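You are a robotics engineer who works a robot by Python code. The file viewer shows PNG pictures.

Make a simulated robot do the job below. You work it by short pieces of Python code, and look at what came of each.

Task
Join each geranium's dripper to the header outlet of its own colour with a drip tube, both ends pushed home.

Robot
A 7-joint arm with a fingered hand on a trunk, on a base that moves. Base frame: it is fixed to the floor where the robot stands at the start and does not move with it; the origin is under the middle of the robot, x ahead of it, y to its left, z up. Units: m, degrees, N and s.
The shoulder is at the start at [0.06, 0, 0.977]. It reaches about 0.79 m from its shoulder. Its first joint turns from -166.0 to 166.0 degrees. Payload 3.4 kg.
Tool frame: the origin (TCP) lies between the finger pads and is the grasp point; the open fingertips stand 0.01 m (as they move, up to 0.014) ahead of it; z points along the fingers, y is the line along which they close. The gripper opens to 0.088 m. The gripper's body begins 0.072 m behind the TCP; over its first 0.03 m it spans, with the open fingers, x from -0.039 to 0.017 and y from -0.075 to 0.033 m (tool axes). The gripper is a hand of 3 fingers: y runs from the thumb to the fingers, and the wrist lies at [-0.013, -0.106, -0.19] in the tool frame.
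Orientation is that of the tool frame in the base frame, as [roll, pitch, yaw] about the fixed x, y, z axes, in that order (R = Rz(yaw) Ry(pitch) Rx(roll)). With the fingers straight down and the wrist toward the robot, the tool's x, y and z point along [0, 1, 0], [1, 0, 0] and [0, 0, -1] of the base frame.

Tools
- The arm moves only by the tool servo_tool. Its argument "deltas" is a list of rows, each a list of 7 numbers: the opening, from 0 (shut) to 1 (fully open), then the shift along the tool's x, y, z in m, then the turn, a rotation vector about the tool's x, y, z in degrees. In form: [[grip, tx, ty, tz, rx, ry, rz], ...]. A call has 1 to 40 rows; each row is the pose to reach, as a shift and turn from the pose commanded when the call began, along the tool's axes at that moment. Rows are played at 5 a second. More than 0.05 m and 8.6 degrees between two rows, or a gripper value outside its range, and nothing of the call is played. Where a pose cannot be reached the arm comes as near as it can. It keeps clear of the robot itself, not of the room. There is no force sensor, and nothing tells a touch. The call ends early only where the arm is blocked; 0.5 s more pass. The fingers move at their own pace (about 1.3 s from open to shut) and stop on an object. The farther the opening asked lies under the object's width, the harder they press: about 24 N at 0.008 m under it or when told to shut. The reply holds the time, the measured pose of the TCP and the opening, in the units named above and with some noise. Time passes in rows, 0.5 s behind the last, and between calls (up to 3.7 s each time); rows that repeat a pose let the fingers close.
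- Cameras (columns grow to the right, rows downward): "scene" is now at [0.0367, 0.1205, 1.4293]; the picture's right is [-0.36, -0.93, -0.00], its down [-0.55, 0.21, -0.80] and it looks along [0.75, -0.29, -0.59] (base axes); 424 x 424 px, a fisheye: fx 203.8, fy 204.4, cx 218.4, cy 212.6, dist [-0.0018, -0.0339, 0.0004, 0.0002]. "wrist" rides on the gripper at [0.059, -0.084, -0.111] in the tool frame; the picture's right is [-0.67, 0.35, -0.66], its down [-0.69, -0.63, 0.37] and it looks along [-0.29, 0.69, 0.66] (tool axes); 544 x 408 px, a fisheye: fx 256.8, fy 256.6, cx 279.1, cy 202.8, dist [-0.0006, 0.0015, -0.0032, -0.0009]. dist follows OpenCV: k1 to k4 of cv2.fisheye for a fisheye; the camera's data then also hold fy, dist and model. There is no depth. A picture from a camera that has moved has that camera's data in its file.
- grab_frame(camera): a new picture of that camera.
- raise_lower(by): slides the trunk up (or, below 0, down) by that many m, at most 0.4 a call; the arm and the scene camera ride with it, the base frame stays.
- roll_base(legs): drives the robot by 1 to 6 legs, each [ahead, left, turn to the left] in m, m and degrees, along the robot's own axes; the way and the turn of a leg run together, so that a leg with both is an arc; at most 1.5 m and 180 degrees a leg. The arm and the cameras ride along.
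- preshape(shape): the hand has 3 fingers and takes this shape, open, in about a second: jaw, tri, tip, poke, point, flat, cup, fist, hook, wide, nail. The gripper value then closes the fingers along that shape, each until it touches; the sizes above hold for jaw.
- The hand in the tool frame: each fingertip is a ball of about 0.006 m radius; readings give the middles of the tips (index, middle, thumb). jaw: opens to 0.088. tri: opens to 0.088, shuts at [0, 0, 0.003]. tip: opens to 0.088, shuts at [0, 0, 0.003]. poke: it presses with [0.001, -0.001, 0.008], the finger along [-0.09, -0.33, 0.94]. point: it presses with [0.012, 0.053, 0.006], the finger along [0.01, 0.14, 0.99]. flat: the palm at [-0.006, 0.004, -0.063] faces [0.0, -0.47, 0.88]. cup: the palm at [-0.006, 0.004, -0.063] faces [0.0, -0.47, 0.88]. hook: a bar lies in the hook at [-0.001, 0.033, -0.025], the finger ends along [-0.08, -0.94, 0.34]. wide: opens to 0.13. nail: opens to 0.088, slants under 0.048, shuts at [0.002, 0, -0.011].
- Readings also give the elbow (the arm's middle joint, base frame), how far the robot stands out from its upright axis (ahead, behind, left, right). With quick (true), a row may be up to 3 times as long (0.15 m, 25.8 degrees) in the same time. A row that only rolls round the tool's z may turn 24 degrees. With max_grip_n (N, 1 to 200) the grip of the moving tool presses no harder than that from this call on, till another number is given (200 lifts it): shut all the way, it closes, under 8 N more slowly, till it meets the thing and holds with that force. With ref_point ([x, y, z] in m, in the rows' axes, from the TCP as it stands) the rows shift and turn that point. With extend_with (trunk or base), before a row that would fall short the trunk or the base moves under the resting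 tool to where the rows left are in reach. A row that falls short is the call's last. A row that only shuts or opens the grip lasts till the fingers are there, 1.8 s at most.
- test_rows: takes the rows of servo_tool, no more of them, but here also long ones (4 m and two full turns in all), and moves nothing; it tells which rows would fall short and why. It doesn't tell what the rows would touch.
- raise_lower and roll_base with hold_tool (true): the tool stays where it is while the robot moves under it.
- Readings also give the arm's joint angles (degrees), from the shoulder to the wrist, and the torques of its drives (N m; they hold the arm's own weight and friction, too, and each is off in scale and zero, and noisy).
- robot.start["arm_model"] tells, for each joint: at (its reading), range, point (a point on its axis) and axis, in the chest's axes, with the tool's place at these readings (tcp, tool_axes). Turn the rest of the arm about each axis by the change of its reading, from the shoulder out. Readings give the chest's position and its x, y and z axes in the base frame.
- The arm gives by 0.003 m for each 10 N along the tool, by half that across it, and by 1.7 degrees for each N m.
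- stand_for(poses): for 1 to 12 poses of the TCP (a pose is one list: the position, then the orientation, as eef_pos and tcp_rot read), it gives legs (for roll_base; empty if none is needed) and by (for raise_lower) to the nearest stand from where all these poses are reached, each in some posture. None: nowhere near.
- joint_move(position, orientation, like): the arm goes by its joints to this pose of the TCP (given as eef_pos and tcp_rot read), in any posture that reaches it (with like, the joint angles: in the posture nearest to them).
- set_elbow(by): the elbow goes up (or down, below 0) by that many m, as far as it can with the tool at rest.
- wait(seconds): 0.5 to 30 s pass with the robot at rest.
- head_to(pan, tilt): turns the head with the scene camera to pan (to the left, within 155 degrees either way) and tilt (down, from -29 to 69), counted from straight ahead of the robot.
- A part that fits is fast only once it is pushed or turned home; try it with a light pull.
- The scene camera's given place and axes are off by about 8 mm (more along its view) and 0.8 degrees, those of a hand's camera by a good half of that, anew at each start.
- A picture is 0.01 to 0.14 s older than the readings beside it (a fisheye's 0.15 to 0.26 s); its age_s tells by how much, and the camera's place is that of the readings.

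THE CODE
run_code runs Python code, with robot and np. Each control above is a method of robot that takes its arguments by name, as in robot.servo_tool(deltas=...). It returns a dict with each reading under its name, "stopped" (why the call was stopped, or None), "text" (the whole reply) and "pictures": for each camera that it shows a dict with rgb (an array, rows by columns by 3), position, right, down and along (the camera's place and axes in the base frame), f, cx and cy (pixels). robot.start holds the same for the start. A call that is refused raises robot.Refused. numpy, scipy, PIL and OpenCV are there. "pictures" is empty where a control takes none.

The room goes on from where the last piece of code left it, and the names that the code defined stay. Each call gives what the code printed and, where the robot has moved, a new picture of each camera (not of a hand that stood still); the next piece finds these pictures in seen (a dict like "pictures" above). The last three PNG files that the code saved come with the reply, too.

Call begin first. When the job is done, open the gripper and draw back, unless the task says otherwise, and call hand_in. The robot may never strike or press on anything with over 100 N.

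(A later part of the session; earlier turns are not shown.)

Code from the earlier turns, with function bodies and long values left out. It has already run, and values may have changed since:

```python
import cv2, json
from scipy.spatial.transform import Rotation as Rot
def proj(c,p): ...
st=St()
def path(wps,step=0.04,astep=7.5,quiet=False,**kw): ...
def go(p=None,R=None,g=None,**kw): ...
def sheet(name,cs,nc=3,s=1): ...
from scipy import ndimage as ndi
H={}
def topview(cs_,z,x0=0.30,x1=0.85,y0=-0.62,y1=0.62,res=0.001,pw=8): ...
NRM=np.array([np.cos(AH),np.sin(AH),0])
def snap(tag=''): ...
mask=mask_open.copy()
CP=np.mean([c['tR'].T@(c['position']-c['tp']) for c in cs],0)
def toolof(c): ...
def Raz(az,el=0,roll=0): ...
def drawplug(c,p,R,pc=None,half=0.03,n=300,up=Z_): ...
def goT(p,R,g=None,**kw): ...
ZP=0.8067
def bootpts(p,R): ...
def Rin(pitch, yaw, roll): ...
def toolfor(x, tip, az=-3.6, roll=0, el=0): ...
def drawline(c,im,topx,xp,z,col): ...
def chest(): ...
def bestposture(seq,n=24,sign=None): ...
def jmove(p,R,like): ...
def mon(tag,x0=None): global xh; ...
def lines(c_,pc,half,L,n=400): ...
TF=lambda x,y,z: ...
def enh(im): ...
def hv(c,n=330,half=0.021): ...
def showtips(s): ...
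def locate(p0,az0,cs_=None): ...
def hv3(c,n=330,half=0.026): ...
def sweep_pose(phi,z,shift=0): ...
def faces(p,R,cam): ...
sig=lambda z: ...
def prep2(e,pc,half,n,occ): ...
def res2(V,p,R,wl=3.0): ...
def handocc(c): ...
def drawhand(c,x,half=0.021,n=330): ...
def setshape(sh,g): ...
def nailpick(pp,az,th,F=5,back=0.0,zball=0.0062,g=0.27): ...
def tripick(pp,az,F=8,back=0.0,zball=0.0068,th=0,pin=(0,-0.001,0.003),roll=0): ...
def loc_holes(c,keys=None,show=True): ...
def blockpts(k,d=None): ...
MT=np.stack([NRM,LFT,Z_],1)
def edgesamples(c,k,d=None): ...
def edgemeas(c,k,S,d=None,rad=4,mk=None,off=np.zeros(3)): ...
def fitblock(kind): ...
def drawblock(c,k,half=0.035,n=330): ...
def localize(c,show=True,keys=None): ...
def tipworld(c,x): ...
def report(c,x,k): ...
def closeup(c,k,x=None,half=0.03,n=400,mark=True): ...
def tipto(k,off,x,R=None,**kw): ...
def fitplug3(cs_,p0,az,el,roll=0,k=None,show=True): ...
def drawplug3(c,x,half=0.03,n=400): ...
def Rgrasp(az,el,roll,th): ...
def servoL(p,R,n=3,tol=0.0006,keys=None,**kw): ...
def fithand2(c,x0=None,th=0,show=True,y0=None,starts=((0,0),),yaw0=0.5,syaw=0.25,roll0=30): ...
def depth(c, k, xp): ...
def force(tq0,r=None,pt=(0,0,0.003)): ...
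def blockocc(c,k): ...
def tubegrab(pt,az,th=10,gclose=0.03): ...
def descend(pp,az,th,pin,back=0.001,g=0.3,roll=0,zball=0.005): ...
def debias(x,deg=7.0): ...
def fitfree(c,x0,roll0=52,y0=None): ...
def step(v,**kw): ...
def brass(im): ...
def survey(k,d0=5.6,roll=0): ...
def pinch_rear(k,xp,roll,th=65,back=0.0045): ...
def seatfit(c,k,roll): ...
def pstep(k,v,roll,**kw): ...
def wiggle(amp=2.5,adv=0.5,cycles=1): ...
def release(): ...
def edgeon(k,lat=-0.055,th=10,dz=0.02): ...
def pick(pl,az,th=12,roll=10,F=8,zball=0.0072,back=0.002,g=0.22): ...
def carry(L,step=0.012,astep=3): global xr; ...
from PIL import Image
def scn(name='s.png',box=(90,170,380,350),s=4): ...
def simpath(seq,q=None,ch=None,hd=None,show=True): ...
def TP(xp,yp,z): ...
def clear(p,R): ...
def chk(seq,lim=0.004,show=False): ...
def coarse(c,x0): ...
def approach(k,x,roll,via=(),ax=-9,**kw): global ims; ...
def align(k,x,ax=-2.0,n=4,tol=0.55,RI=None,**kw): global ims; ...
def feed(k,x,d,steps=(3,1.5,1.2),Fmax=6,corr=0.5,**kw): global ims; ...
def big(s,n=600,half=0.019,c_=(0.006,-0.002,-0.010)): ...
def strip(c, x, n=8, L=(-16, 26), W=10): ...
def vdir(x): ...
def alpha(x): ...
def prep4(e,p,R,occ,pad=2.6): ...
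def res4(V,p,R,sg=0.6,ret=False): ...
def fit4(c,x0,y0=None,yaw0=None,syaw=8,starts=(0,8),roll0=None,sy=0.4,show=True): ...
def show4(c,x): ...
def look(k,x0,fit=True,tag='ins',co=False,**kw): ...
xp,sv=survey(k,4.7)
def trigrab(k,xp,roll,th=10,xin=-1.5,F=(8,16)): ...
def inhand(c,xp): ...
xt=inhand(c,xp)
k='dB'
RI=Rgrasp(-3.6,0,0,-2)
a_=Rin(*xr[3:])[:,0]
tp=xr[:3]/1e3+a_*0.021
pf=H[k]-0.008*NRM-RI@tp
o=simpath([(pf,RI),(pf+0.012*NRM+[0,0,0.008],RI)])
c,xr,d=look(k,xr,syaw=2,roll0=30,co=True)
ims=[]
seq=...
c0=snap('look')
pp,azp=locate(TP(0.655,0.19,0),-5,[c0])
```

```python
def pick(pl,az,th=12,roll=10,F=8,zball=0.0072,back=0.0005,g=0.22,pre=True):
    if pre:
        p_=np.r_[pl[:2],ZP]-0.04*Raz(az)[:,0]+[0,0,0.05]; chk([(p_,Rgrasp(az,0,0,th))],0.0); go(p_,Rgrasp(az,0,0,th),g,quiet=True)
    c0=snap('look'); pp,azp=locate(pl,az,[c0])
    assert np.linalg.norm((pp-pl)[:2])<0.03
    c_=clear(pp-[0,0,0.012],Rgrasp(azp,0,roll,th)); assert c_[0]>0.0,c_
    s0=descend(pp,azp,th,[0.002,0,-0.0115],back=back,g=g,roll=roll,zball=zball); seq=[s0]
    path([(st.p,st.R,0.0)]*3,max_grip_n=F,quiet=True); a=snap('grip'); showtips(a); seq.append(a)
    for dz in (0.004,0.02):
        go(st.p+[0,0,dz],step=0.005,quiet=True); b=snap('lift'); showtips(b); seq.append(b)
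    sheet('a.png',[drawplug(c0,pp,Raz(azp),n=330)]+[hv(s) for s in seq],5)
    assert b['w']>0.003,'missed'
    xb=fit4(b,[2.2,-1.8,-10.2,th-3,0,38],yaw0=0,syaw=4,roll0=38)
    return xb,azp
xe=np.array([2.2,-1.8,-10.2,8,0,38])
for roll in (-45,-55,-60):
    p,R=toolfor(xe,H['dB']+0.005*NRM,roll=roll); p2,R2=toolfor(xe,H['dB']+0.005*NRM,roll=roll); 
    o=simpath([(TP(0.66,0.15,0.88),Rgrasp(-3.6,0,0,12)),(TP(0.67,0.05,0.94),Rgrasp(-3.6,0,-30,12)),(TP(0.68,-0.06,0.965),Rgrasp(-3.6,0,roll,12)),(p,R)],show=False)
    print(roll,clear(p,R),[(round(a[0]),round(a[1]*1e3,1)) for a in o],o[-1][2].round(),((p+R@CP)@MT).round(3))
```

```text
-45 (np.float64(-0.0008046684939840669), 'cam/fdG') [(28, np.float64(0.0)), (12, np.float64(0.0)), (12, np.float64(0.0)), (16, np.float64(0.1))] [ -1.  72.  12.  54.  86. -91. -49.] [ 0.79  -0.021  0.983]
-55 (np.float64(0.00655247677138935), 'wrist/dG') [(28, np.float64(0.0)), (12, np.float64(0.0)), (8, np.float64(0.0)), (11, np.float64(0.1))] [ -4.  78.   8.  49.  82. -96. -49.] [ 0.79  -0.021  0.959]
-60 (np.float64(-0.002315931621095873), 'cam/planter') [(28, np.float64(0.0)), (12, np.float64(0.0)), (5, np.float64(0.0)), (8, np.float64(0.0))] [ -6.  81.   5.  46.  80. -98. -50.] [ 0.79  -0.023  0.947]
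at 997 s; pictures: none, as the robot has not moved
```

```python
xr,azp=pick(pp,azp,th=15,back=0.001)
ims=[]; k='dB'; st.yaw0=0
seq=[(TP(0.66,0.16,0.87),Rgrasp(-3.6,0,0,15)),(TP(0.67,0.10,0.92),Rgrasp(-3.6,0,-20,15)),(TP(0.675,0.02,0.955),Rgrasp(-3.6,0,-42,15)),(TP(0.68,-0.07,0.965),Rgrasp(-3.6,0,-53,15)),(TP(0.70,-0.15,0.965),Rgrasp(-3.6,0,-53,15))]
chk(seq,show=True); st.tq0=None
for p,R in seq:
    go(p,R,step=0.025,astep=6,quiet=True); c,xr,d=look(k,xr,co=True,syaw=8); ims.append(hv(c))
    if c['w']<0.003: break
sheet('b.png',ims,5); sc=scn()
```

```text
plug [659.1 146.2 806.7  -8.2]
  servo err [-0.8  0.7  0.2] [ 0.14  0.   -0.31] read [-0.4  0.2  0.3]
  servo err [ 0.4 -0.8  0.2] [0.17 0.13 0.33] read [ 0.8  1.  -1.7]
down w 0.0196 tool [[2.3, 14.7, -10.8], [-7.4, -2.8, -39.8], [1.9, -15.4, -12.3]] wz [5.8, 33.6, 12.0]
   lag [ 0.6 -2.6  1.5] F [-0.9  1.1 -6. ]
grip w 0.0076 tool [[3.2, 7.8, -10.6], [-7.5, -2.1, -49.6], [2.1, -11.7, -11.6]] wz [6.9, 42.7, 10.7]
lift w 0.0078 tool [[3.2, 8.4, -9.9], [-7.4, -2.2, -47.4], [2.8, -12.4, -12.5]] wz [8.4, 43.0, 14.2]
lift w 0.0079 tool [[3.2, 8.4, -9.9], [-7.4, -2.2, -47.4], [2.8, -12.4, -12.5]] wz [28.0, 62.6, 33.8]
  396 lift c [  1.7  -1.9 -10. ] pitch,yaw,roll [11.8 -0.1 30.7] alpha 13.5 cost 82.8
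clearance 20.1 cam/dG
  397 ins c [  2.5  -3.  -10.6] pitch,yaw,roll [-6.7  0.  31.6] alpha 27.4 cost 42.6
 tip-hole (ax,left,up) [-86.  320.5 -81.3] plug az,el [ 0.2 21.7]
   w 0.0079 tips [[3.1, 7.3, -11.5], [0.9, -13.4, -10.2]] F [0. 0. 0.]
  398 ins c [  3.8  -2.9 -11.1] pitch,yaw,roll [-35.7   3.9  30. ] alpha 41.9 cost 69.0
 tip-hole (ax,left,up) [-82.8 268.5 -22.1] plug az,el [17.9 48.6]
   w 0.0082 tips [[3.1, 7.3, -11.5], [0.9, -13.4, -10.2]] F [0. 0. 0.]
  399 ins c [  3.5  -1.9 -10. ] pitch,yaw,roll [-46.    2.8  34.1] alpha 46.8 cost 53.6
 tip-hole (ax,left,up) [-80.5 197.5   6.7] plug az,el [48.9 43. ]
   w 0.0066 tips [[3.0, 8.7, -10.1], [1.3, -12.8, -12.7]] F [0. 0. 0.]
Traceback (most recent call last):
  File "code136", line 6, in <module>
    go(p,R,step=0.025,astep=6,quiet=True); c,xr,d=look(k,xr,co=True,syaw=8); ims.append(hv(c))
                                                  ~~~~^^^^^^^^^^^^^^^^^^^^^
  File "code127", line 5, in look
    x=fit4(c,x0,**kw) if fit else x0
      ~~~~^^^^^^^^^^^
  File "code126", line 36, in fit4
    V=prep4(e,x[:3]/1e3,Rin(*x[3:]),occ)
  File "code126", line 12, in prep4
    m=ok&(sd<pad); sc=np.percentile(im[m][:,0],75)
                      ~~~~~~~~~~~~~^^^^^^^^^^^^^^^
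IndexError: index -1 is out of bounds for axis 0 with size 0
at 1026 s; pictures: scene, wrist, a.png
```

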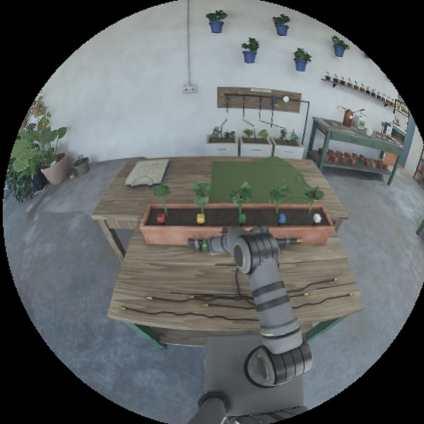

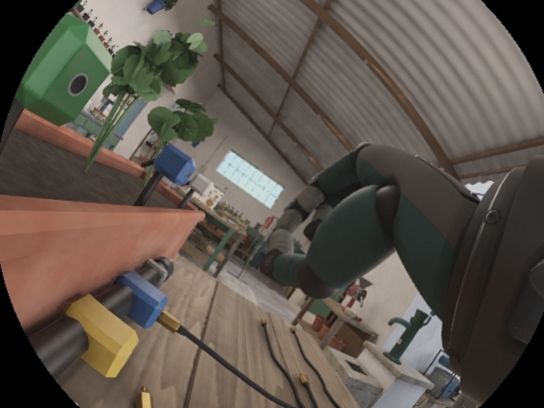

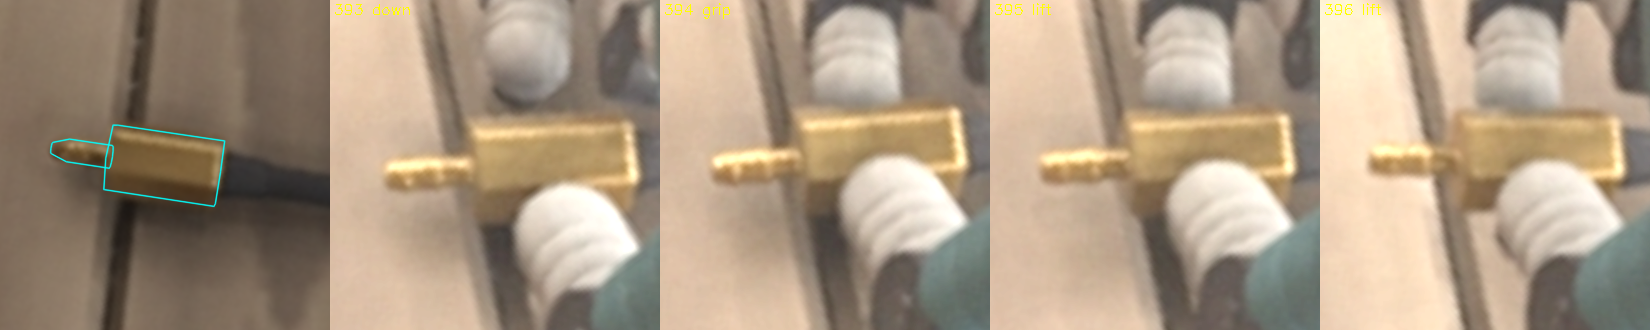

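```python
go(g=0.25,max_grip_n=200,quiet=True)
seq=[(TP(0.62,-0.04,0.96),Rgrasp(-3.6,0,-30,15)),(TP(0.60,-0.04,0.92),Rgrasp(-3.6,0,0,12))]; chk(seq)
path([(p,R,0.25) for p,R in seq]); c0=snap('look'); sc=scn()
Image.fromarray(topview([c0],ZP,0.40,0.78,-0.3,0.2,0.0005)).save('a.png')
```

```text
t 1029.2 pos [ 0.5968 -0.0775  0.9227] rpy [179.9, -12.1, -3.4] w 0.022 err mm [0.5 0.1 2.7] deg [-0.1 -0.1  0.2] q [11.4, 32.3, 29.0, 112.4, 113.9, -61.9, -26.1] stop None
at 1030 s; pictures: scene, wrist, s.png, a.png
```

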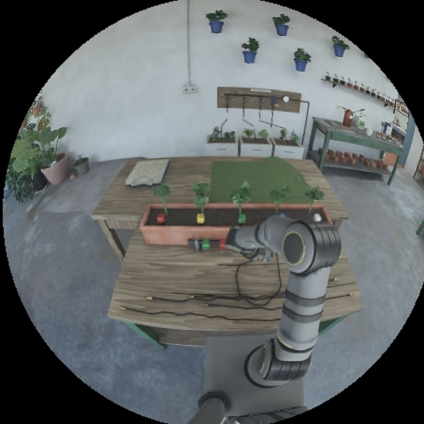

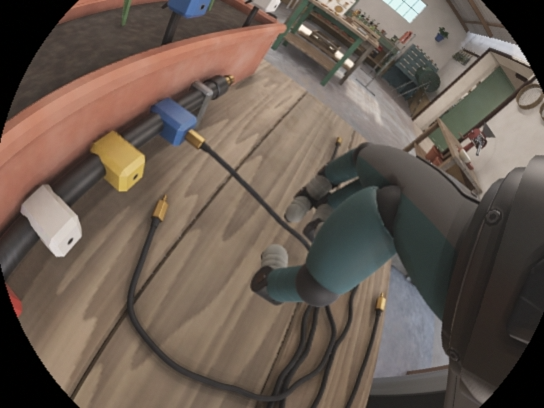

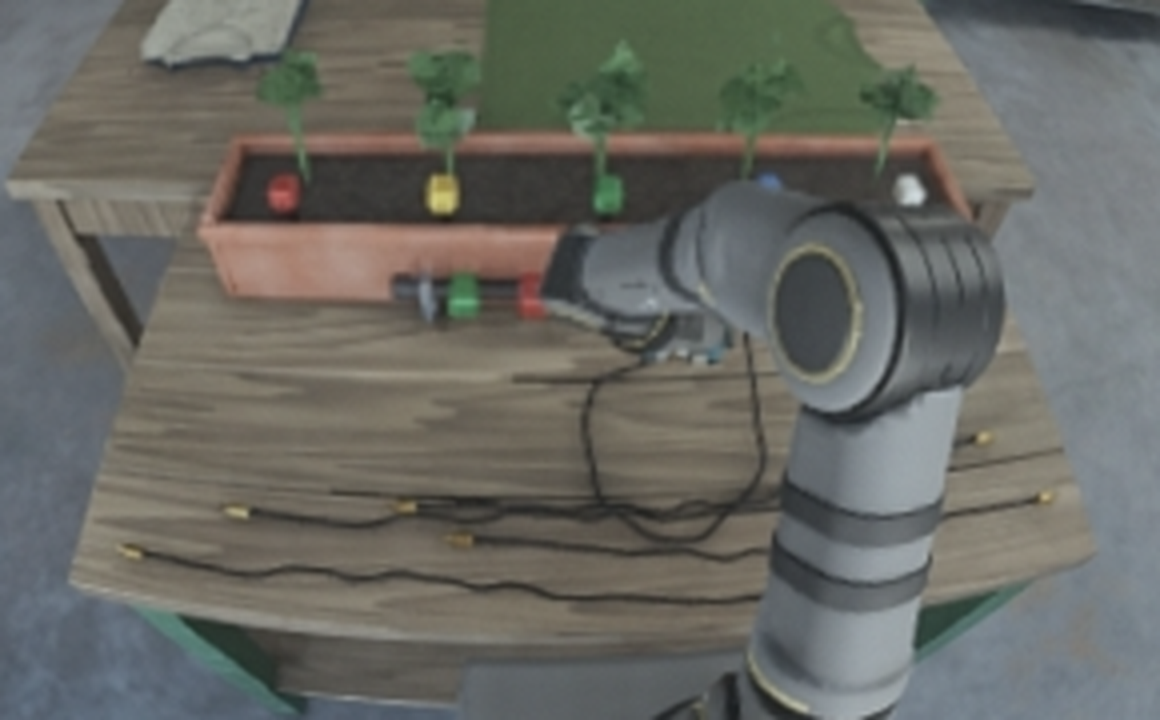

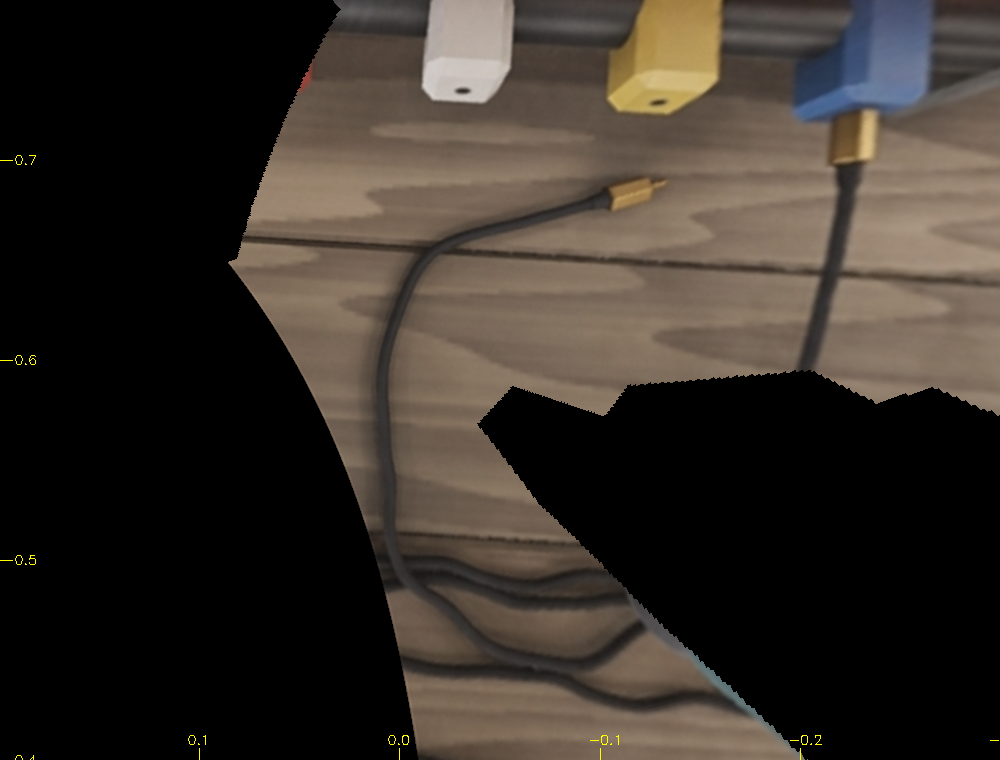

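```python
go([0.60,0.008,0.85],Rgrasp(-3,0,0,10),0.22,quiet=True)
b=tubegrab([0.605,0.007],-3)
go([0.56,0.07,0.812],Rgrasp(-20,0,0,10),step=0.01,astep=3,quiet=True); go([0.555,0.11,0.812],Rgrasp(-25,0,0,10),step=0.01,quiet=True); s=snap('drag'); showtips(s)
go(st.p-[0,0,0.008],quiet=True); go(g=0.25,max_grip_n=200,quiet=True); go(st.p+[0,0,0.04],quiet=True)
go(TP(0.56,0.06,0.91),Rgrasp(-3.6,0,0,12),quiet=True); c0=snap('look'); sc=scn()
Image.fromarray(topview([c0],ZP,0.40,0.78,-0.25,0.25,0.0005)).save('a.png')
```

```text
servo err [ 1.2  0.6 -2.3] [-0.06 -0.34 -0.02] read [ 0.2  0.6 -3.6]
  servo err [-0.9  1.4 -0.7] [-0.07  0.23  0.11] read [-1.8  1.7  0.1]
down w 0.0199 tool [[1.5, 15.8, -9.3], [-6.9, -2.8, -40.1], [2.0, -17.6, -12.8]] wz [4.8, 33.7, 8.2]
   lag [-0.5 -1.1  0.8] F [-0.3  0.   0.2]
grip w 0.0013 tool [[3.6, 4.2, -10.2], [-6.7, -3.3, -46.1], [1.9, -10.8, -11.7]] wz [6.2, 39.8, 7.3]
lift w 0.0009 tool [[3.6, 4.2, -10.2], [-7.2, -2.7, -44.6], [1.7, -10.2, -10.1]] wz [14.0, 46.1, 13.6]
drag w 0.0008 tool [[3.6, 4.2, -10.2], [-7.2, -2.7, -44.6], [1.7, -10.2, -10.1]] wz [24.2, 56.1, 23.7]
at 1047 s; pictures: scene, wrist, s.png, a.png
```

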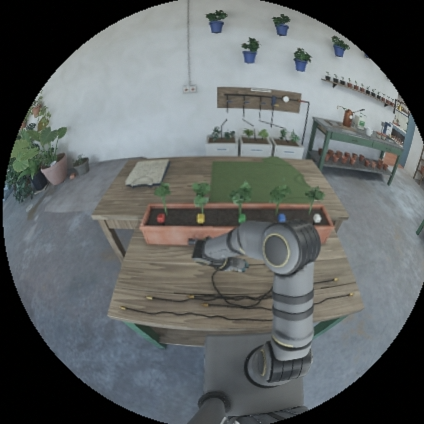

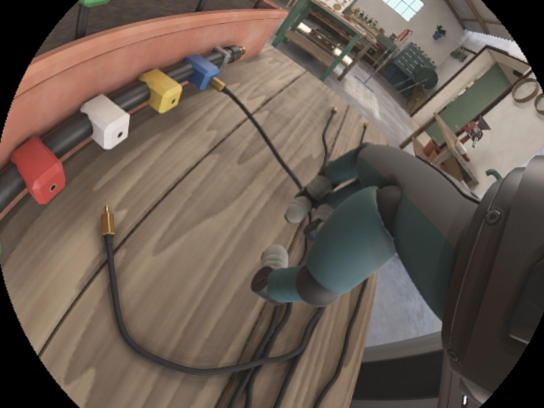

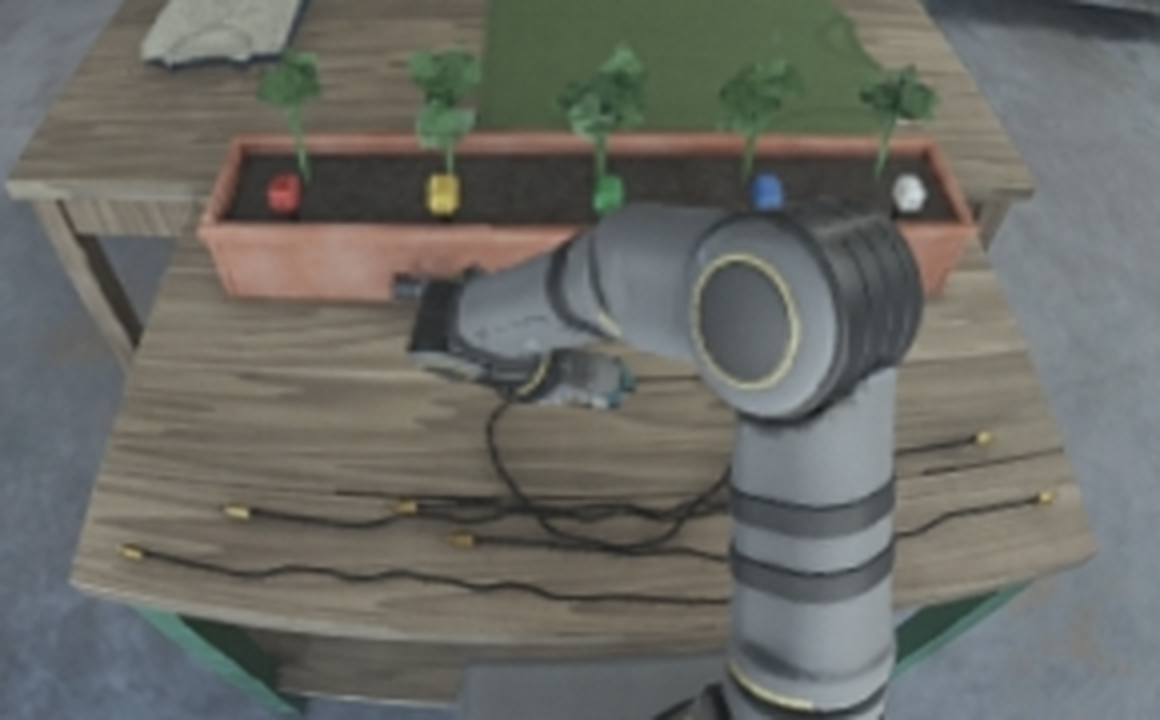

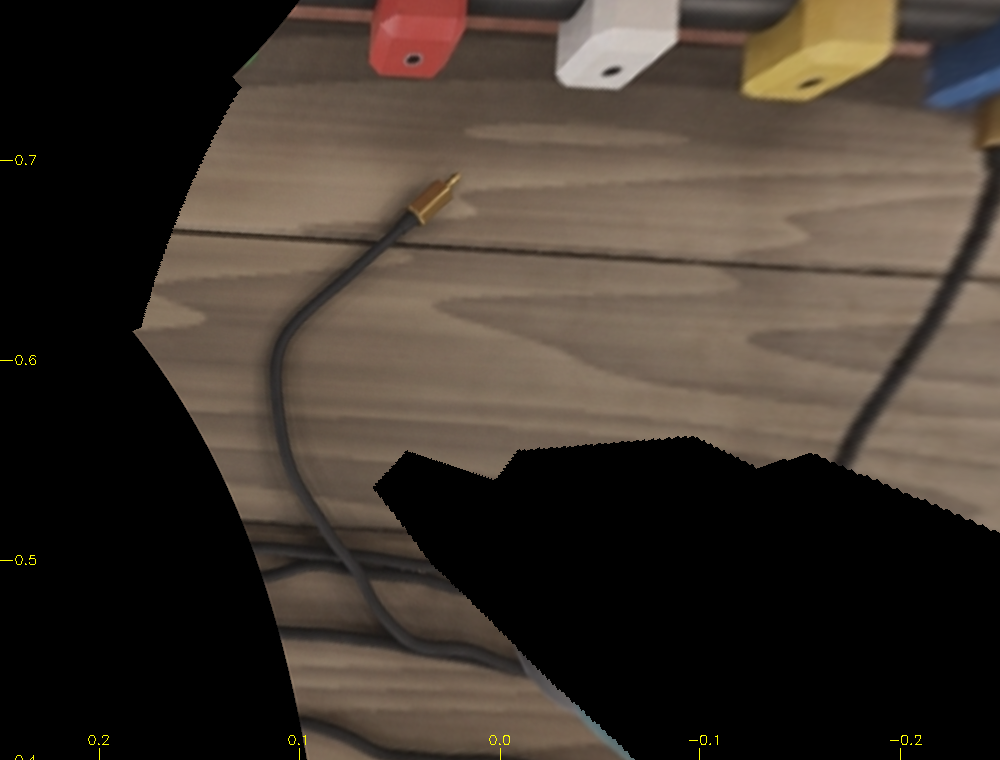

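```python
go([0.635,0.08,0.85],Rgrasp(-44,0,0,10),0.22,quiet=True)
b=tubegrab([0.636,0.079],-44)
go([0.60,0.115,0.806],Rgrasp(-30,0,0,10),step=0.008,astep=3,quiet=True)
go(st.p-[0,0,0.006],quiet=True); go(g=0.25,max_grip_n=200,quiet=True); go(st.p+[0,0,0.04],quiet=True)
go(TP(0.57,0.11,0.89),Rgrasp(-20,0,0,12),quiet=True); c0=snap('look')
Image.fromarray(topview([c0],ZP,0.45,0.78,-0.15,0.25,0.0005)).save('a.png')
def findplug(c,pl,rad=0.06):
    # brass blob nearest to pl, on the table plane -> centre and heading
    g=np.arange(-rad,rad,0.0007); P_=np.stack([pl[0]+g[:,None]+0*g[None],pl[1]+g[None]+0*g[:,None],np.full((len(g),len(g)),ZP)],-1)
    uv=proj(c,P_).astype(np.float32); im=cv2.remap(c['rgb'],uv[...,0],uv[...,1],cv2.INTER_CUBIC); mk=cv2.remap(mask,uv[...,0],uv[...,1],cv2.INTER_NEAREST)>0
    L,n=ndi.label(ndi.binary_opening((brass(im)>0.33)&mk,iterations=1)); out=[]
    for i in range(1,n+1):
        Q=P_[L==i][:,:2]
        if not 250<len(Q)<1500: continue
        m=Q.mean(0); u=np.linalg.svd(Q-m,full_matrices=False)[2][0]; t=(Q-m)@u
        if (t**3).mean()<0: u=-u
        out.append((np.linalg.norm(m-pl[:2]),m-0.002*u,np.degrees(np.arctan2(u[1],u[0])),len(Q)))
    out.sort(key=lambda t:t[0]); print([(o[1].round(3).tolist(),round(o[2]),o[3]) for o in out]); return np.r_[out[0][1],ZP],out[0][2]
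pl,az=findplug(c0,[0.65,0.08]); print(clear(pl-[0,0,0.012],Rgrasp(az,0,10,12)))
```

```text
servo err [-0.8  1.1  0.4] [ 0.18 -0.35  0.04] read [-3.1  1.6 -0. ]
  servo err [ 0.  -0.5 -0.7] [0.25 0.21 0.08] read [-0.4 -0.1 -0.7]
down w 0.0211 tool [[2.2, 16.0, -11.7], [-7.0, -3.2, -39.9], [0.1, -17.8, -12.2]] wz [6.4, 32.4, 6.3]
   lag [-0.2 -0.8 -0.2] F [-0.4 -0.6 -1.6]
grip w 0.0006 tool [[3.7, 3.8, -10.2], [-7.5, -3.0, -45.5], [1.7, -11.3, -10.7]] wz [5.4, 38.1, 5.4]
lift w 0.0 tool [[4.5, 4.3, -9.2], [-7.5, -3.0, -45.5], [1.7, -11.3, -10.7]] wz [12.5, 46.1, 13.4]
[([0.657, 0.093], -23, 515)]
(np.float64(0.03233081188602717), 'cam/planter')
at 1063 s; pictures: scene, wrist, a.png
```

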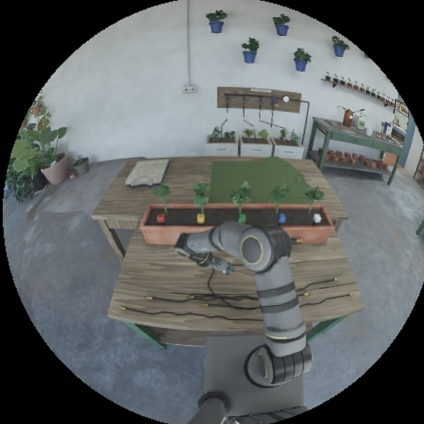

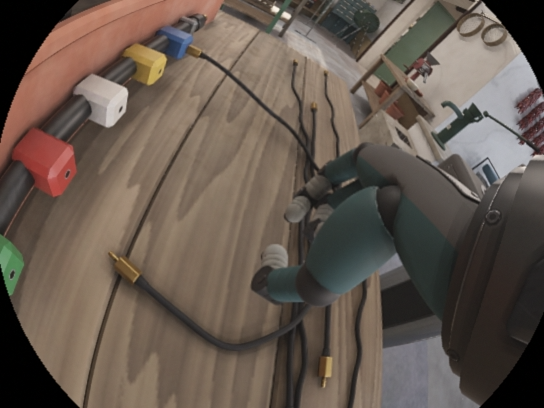

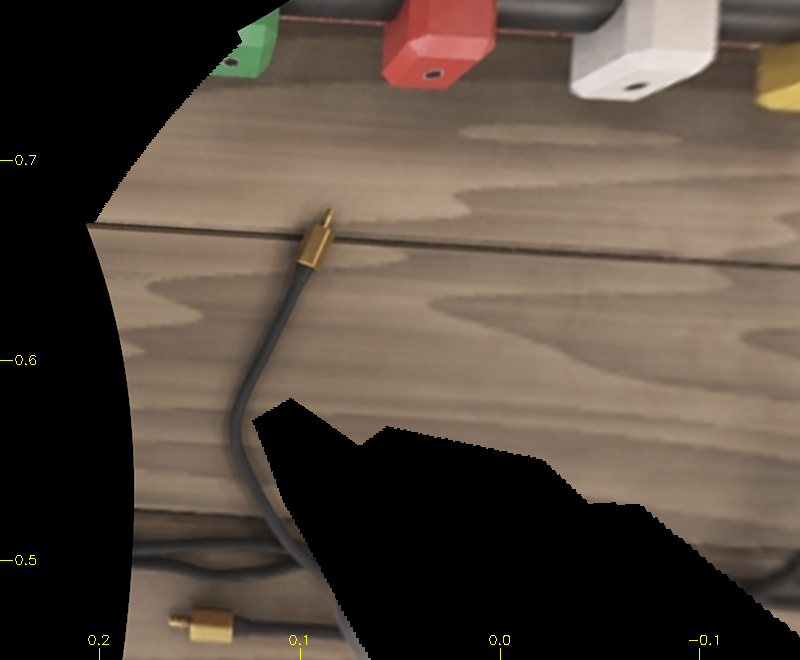

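```python
xr,azp=pick(pl,az,th=12,back=0.001)
ims=[]; k='dB'; st.yaw0=0; st.tq0=None
def slow(seq,step=0.01,astep=2.5):
    global xr
    chk(seq)
    for p,R in seq:
        go(p,R,step=step,astep=astep,quiet=True); c=snap('carry'); ims.append(hv(c))
        if c['w']<0.003 and np.linalg.norm(c['tips'][0]-c['tips'][2])<0.0155: print('LOST?',c['w']); showtips(c); return False
        xr=fit4(c,coarse(c,xr),yaw0=0,syaw=5,roll0=35,starts=(0,)); a=(st.R@Rin(*xr[3:])[:,0])@MT; print('    w',c['w'],'az,el',np.degrees([np.arctan2(a[1],a[0]),np.arcsin(a[2])]).round(0))
    return True
ok=slow([(TP(0.66,0.115,0.86),Rgrasp(-20,0,10,12)),(TP(0.675,0.07,0.90),Rgrasp(-18,0,12,10)),(TP(0.69,0.0,0.935),Rgrasp(-15,0,15,8)),(TP(0.705,-0.08,0.95),Rgrasp(-12,0,15,6)),(TP(0.72,-0.15,0.955),Rgrasp(-8,0,12,6))])
sheet('b.png',ims,5); sc=scn()
```

```text
plug [656.6  91.2 806.7 -23.8]
  servo err [ 1.4 -2.1  0.8] [0.13 0.01 0.11] read [ 0.2 -1.5  1. ]
  servo err [-0.2  0.4  0.4] [ 0.15 -0.07 -0.33] read [-1.1  2.2 -0.4]
down w 0.0195 tool [[1.9, 15.2, -11.6], [-7.2, -2.8, -40.4], [2.7, -15.3, -11.9]] wz [6.3, 35.3, 12.0]
   lag [-0.2 -0.5  1.6] F [-0.2 -0.4 -3.7]
grip w 0.0076 tool [[2.9, 8.3, -11.0], [-7.2, -2.1, -48.7], [2.0, -12.2, -11.6]] wz [6.7, 42.7, 10.6]
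lift w 0.008 tool [[3.3, 9.4, -10.8], [-7.1, -2.4, -46.4], [2.4, -12.0, -11.7]] wz [8.9, 43.1, 13.3]
lift w 0.008 tool [[3.3, 9.4, -10.8], [-7.1, -2.4, -46.4], [2.4, -12.0, -11.7]] wz [30.1, 64.3, 34.4]
  424 lift c [ 3.  -1.2 -9. ] pitch,yaw,roll [ 7.7 -3.4 30.3] alpha 18.1 cost 82.9
  425 carry c [ 3.2 -1.2 -9.3] pitch,yaw,roll [-0.  -3.5 33.8] alpha 24.1 cost 72.7
    w 0.008 az,el [-15.  12.]
  426 carry c [  4.1  -1.2 -10. ] pitch,yaw,roll [-13.1  -0.5  32.9] alpha 31.4 cost 61.7
    w 0.0081 az,el [-19.  23.]
  427 carry c [ 3.8 -0.9 -9.3] pitch,yaw,roll [-16.8   4.2  35. ] alpha 30.4 cost 59.0
    w 0.0081 az,el [-23.  23.]
  428 carry c [  5.   -1.8 -11.6] pitch,yaw,roll [-45.7  11.3  28.7] alpha 38.1 cost 54.1
    w 0.0081 az,el [-41.  44.]
  429 carry c [  5.1  -1.8 -11.6] pitch,yaw,roll [-53.1   6.3  28.6] alpha 44.6 cost 43.4
    w 0.0079 az,el [-34.  54.]
at 1099 s; pictures: scene, wrist, a.png, b.png, s.png
```

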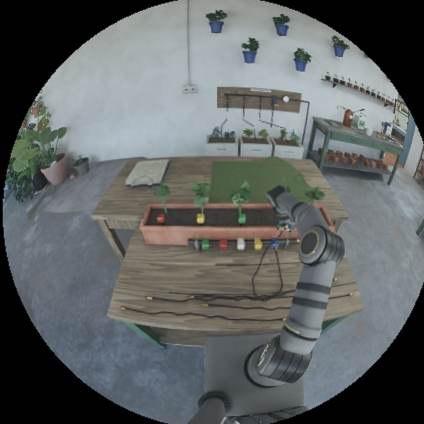

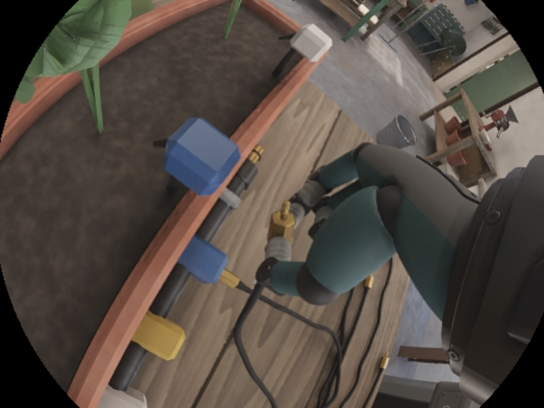

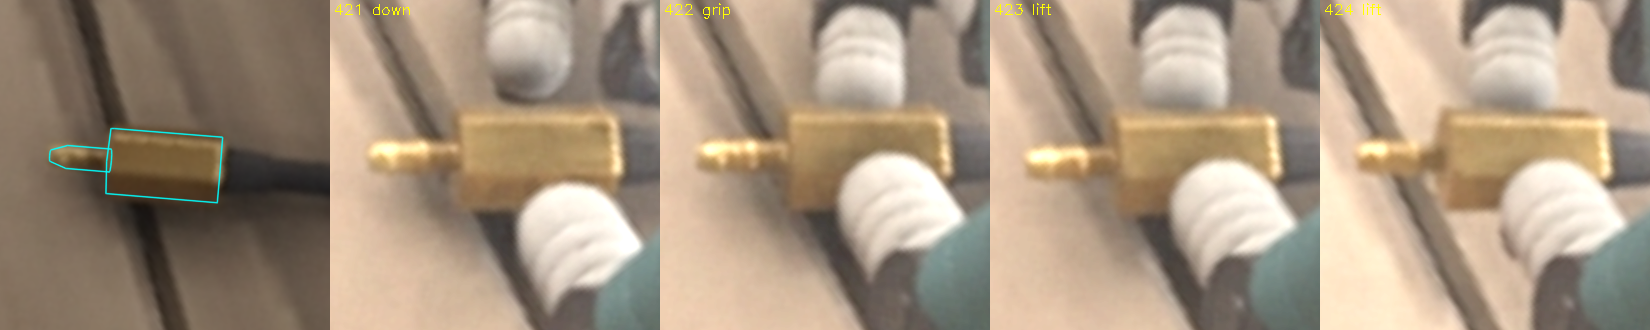

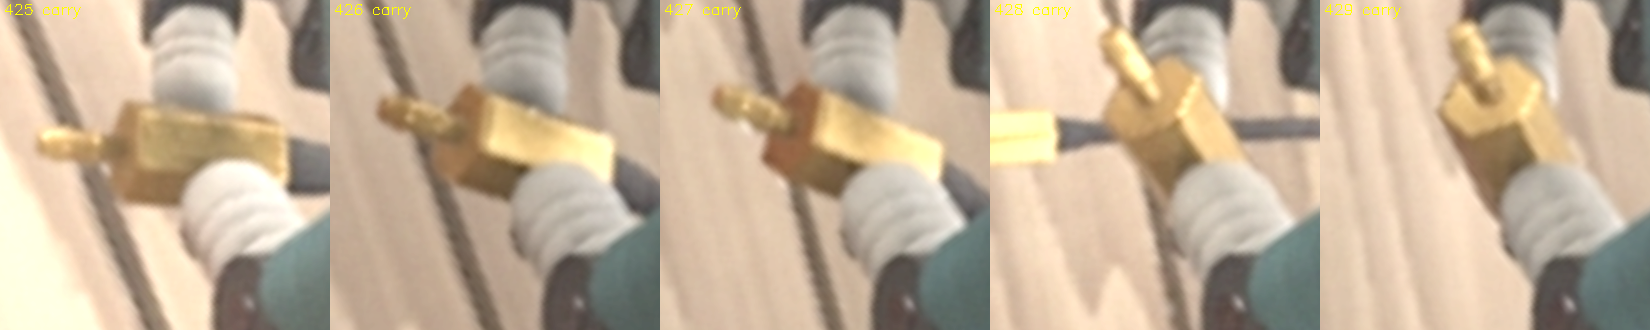

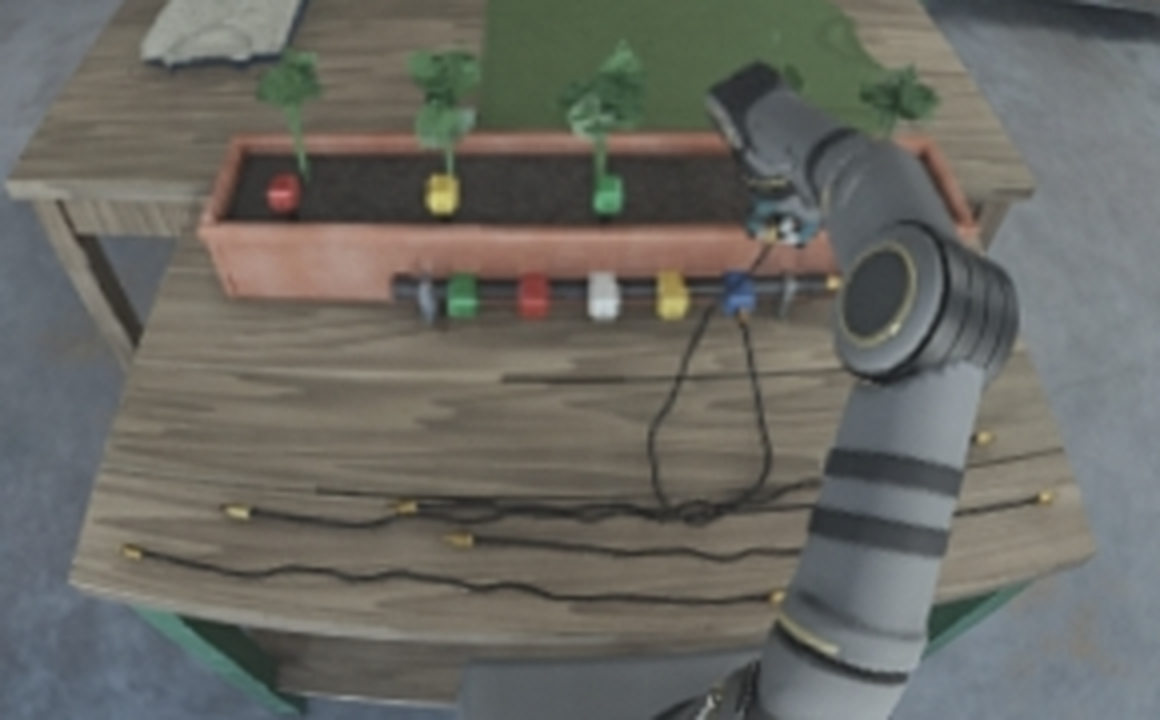

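```python
RS=2.0
def sph(c,x,k):
    t,a=tipworld(c,x); return (t-a*RS/1e3-H[k])@MT*1e3,a@MT
ims=[]
RI=Rgrasp(-3.6,0,-6,8); pc=st.p+st.R@xr[:3]/1e3
go(pc-RI@xr[:3]/1e3,RI,step=0.01,astep=2,quiet=True); st.tq0=st.last['joint torques']
c,xr,d=look(k,xr,co=True,syaw=6,roll0=30); ims.append(show4(c,xr))
for tgt in ([-10,0,0],[-4.5,0,0]):
    s_,a_=sph(c,xr,k); step(np.array(tgt)-s_); c,xr,d=look(k,xr,syaw=6,roll0=30); ims.append(show4(c,xr)); print('  sphere',sph(c,xr,k)[0].round(1))
sheet('a.png',ims,3); Image.fromarray(closeup(c,k,n=600)).save('b.png')
```

```text
430 ins c [  4.6  -1.9 -11.1] pitch,yaw,roll [-54.4  10.6  28.9] alpha 40.8 cost 53.8
 tip-hole (ax,left,up) [-32.7   4.6  15.7] plug az,el [-10.7  62.4]
   w 0.008 tips [[3.1, 8.3, -10.5], [2.1, -12.7, -11.5]] F [-0.3  0.3  0.4]
  431 ins c [  4.8  -2.  -11.1] pitch,yaw,roll [-53.6  10.5  27.3] alpha 40.7 cost 56.1
 tip-hole (ax,left,up) [-8.1  0.5  2.4] plug az,el [-10.5  61.5]
   w 0.008 tips [[3.1, 8.3, -10.5], [2.1, -12.7, -11.5]] F [-0.3  0.4  1.4]
  sphere [-9.   0.7  0.6]
  432 ins c [  5.1  -2.1 -11.3] pitch,yaw,roll [-50.5  12.1  26.6] alpha 38.6 cost 50.6
 tip-hole (ax,left,up) [-2.5 -1.3  0.9] plug az,el [-12.7  58.3]
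   w 0.008 tips [[3.1, 8.3, -10.5], [2.1, -12.7, -11.5]] F [-0.3  0.5  1.6]
  sphere [-3.5 -1.  -0.8]
at 1114 s; pictures: scene, wrist, a.png, b.png
```

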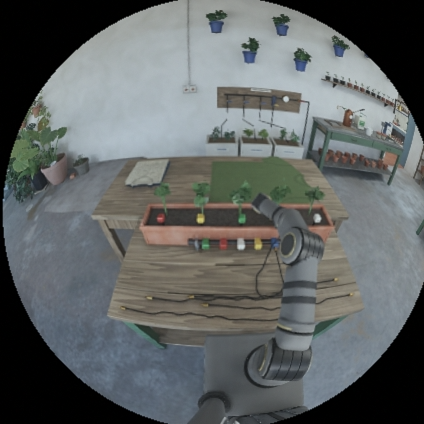

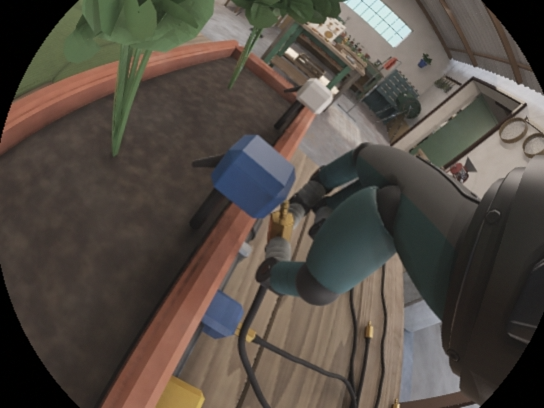

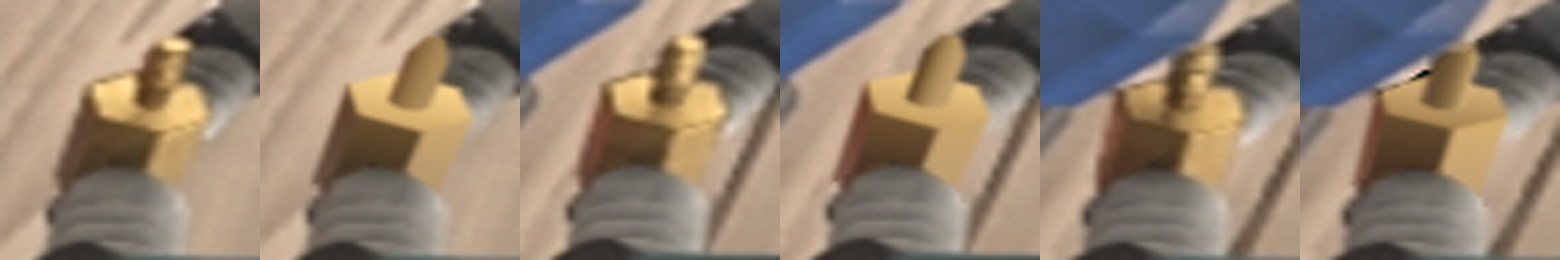

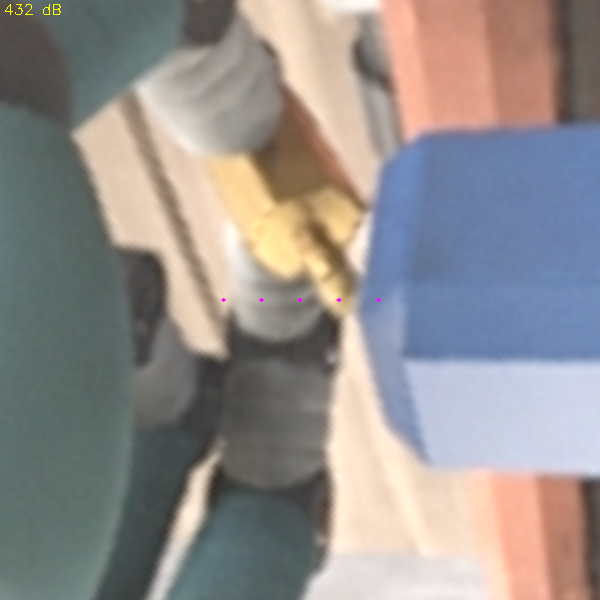

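```python
ims=[]; st.tq0=st.last['joint torques']; ims2=[]
def lk(**kw):
    global c,xr,d,s_,a_
    kw.setdefault('syaw',6); kw.setdefault('roll0',30)
    c,xr,d=look(k,xr,**kw); s_,a_=sph(c,xr,k); print('   sphere',s_.round(1)); ims.append(closeup(c,k,n=300)); ims2.append(show4(c,xr))
step([2.6,0.4,0.2]); lk()
step([0.6,0,0.6]); lk()
step([-0.3,0,1.5]); lk()
step([-1.0,0,1.5]); lk()
sheet('a.png',ims,4); sheet('b.png',ims2,2)
```

```text
433 ins c [  5.2  -2.1 -11.1] pitch,yaw,roll [-51.    9.3  25.9] alpha 41.4 cost 41.9
 tip-hole (ax,left,up) [0.  0.2 0.4] plug az,el [-7.3 59.1]
   w 0.008 tips [[3.1, 8.3, -10.5], [2.1, -12.7, -11.5]] F [0.  0.1 0. ]
   sphere [-1.   0.3 -1.3]
  434 ins c [  4.7  -1.9 -10.4] pitch,yaw,roll [-52.7  10.3  21.6] alpha 40.9 cost 37.9
 tip-hole (ax,left,up) [-0.3 -0.6  1.1] plug az,el [-9.9 60.7]
   w 0.0079 tips [[4.1, 8.5, -11.6], [2.0, -12.5, -11.3]] F [ 1.1 -0.4  0.1]
   sphere [-1.3 -0.5 -0.7]
  435 ins c [  4.8  -2.3 -10.6] pitch,yaw,roll [-51.8  11.3  21.3] alpha 39.8 cost 40.0
 tip-hole (ax,left,up) [-0.1 -0.2  2.7] plug az,el [-11.7  59.8]
   w 0.0079 tips [[4.1, 8.5, -11.6], [3.2, -13.2, -11.7]] F [ 1.2 -0.2  0.1]
   sphere [-1.1  0.   0.9]
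  436 ins c [  5.1  -2.3 -10.5] pitch,yaw,roll [-49.8  13.6  21.1] alpha 37.1 cost 43.3
 tip-hole (ax,left,up) [-0.  -1.5  3.6] plug az,el [-15.4  57.5]
   w 0.0079 tips [[4.1, 8.5, -11.6], [3.2, -13.2, -11.7]] F [ 0.5 -0.1  0.3]
   sphere [-1.1 -1.2  1.9]
at 1124 s; pictures: scene, wrist, a.png, b.png
```

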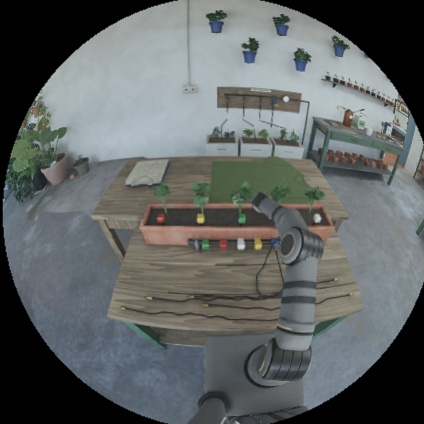

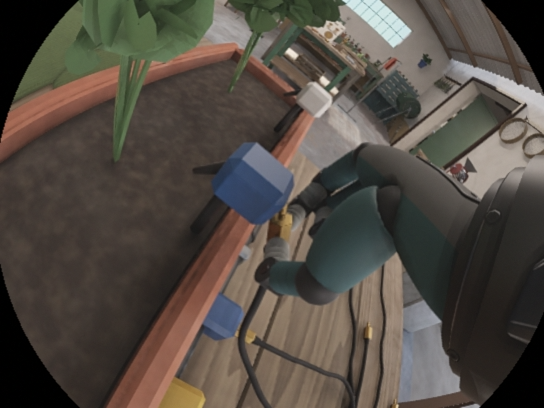

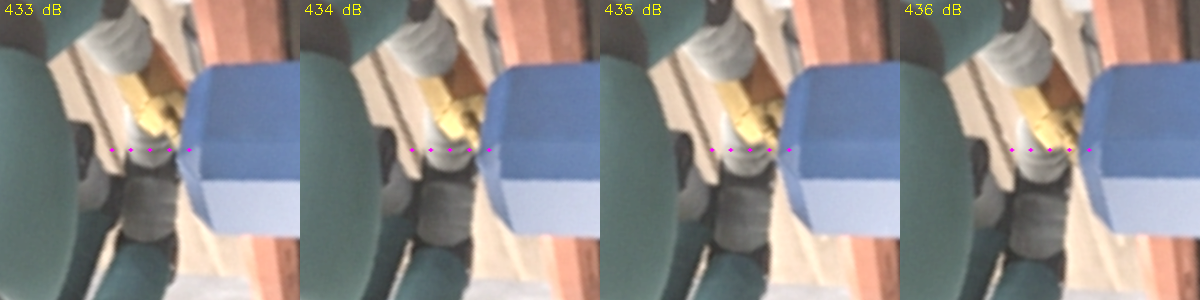

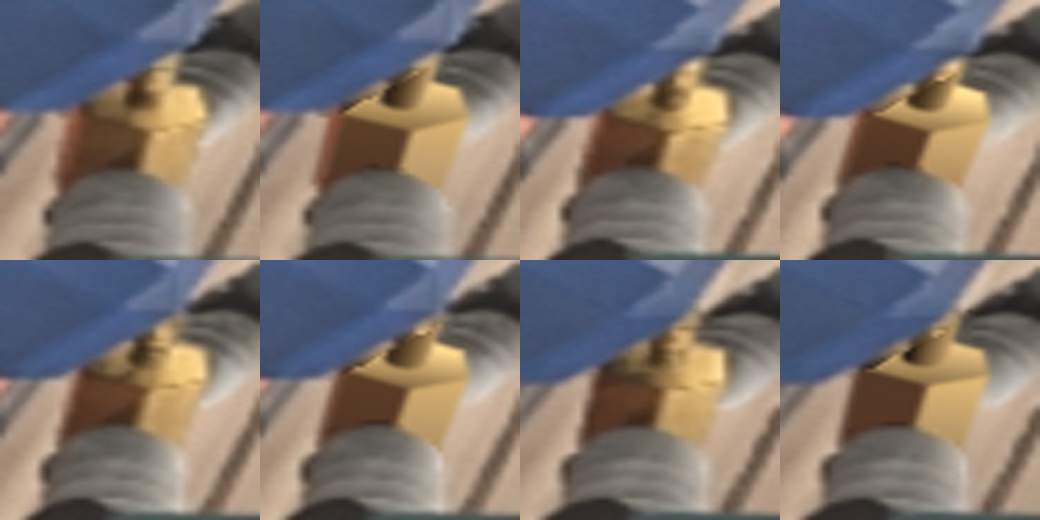

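```python
def aboutplug(R,dp=(0,0,0),step=0.01,astep=3,**kw):
    pc=st.p+st.R@np.array([0.0025,-0.002,-0.011])+MT@np.array(dp); p=pc-R@np.array([0.0025,-0.002,-0.011])
    # turn about the pinch point
    n=max(1,int(np.ceil(np.degrees(Rot.from_matrix(st.R.T@R).magnitude())/15))); p0=st.p+st.R@np.array([0.0025,-0.002,-0.011]); rv=Rot.from_matrix(st.R.T@R).as_rotvec(); W=[]
    for i in range(1,n+1):
        Ri=st.R@Rot.from_rotvec(rv*i/n).as_matrix(); W.append((p0+(pc-p0)*i/n-Ri@np.array([0.0025,-0.002,-0.011]),Ri,st.g))
    chk(W,0.0); path(W,step=step,astep=astep,quiet=True,**kw)
def peek(tag='',**kw):
    global xr,c
    c=snap(tag); ims.append(hv(c)); kw.setdefault('syaw',8); kw.setdefault('roll0',30)
    xr=fit4(c,coarse(c,xr),yaw0=0,starts=(0,),**kw); a=(st.R@Rin(*xr[3:])[:,0])@MT; print('    w',c['w'],(c['tips'][[0,2]]*1e3).round(1).tolist(),'az,el',np.degrees([np.arctan2(a[1],a[0]),np.arcsin(a[2])]).round(0))
ims=[]
step([-8,0,-2]); aboutplug(Rgrasp(-12,0,0,8),(-0.015,0,0.0)); peek('back')
o=simpath([(st.p,Rgrasp(-15,0,0,35)),(st.p,Rgrasp(-15,0,0,65))])
path([(st.p,st.R,0.0)]*2,max_grip_n=6,quiet=True)
for th in (22,36,50,64):
    aboutplug(Rgrasp(-15,0,0,th)); xr[3]+=8; peek(f'th{th}')
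    if c['w']<0.003: break
sheet('a.png',ims,5)
```

```text
437 back c [ 7.8 -1.6 -6. ] pitch,yaw,roll [-60.1  13.   39.9] alpha 39.4 cost 57.3
    w 0.0068 [[4.1, 8.5, -11.6], [1.8, -11.9, -10.9]] az,el [-40.  65.]
[ 0.716 -0.203  0.942] margin 46.4 err mm 0.1 [ 17.  45.  21.  92.  96. -55. -11.]
[ 0.716 -0.203  0.942] margin 41.9 err mm 0.1 [  9.  48.  12. 105.  61. -61.  44.]
  438 th22 c [-5.6 -1.9  1.3] pitch,yaw,roll [-46.2   0.8  29.8] alpha 52.2 cost 2.6
    w 0.0 [[2.6, 2.5, -10.1], [1.8, -6.2, -12.1]] az,el [-14.  68.]
at 1132 s; pictures: scene, wrist, a.png
```

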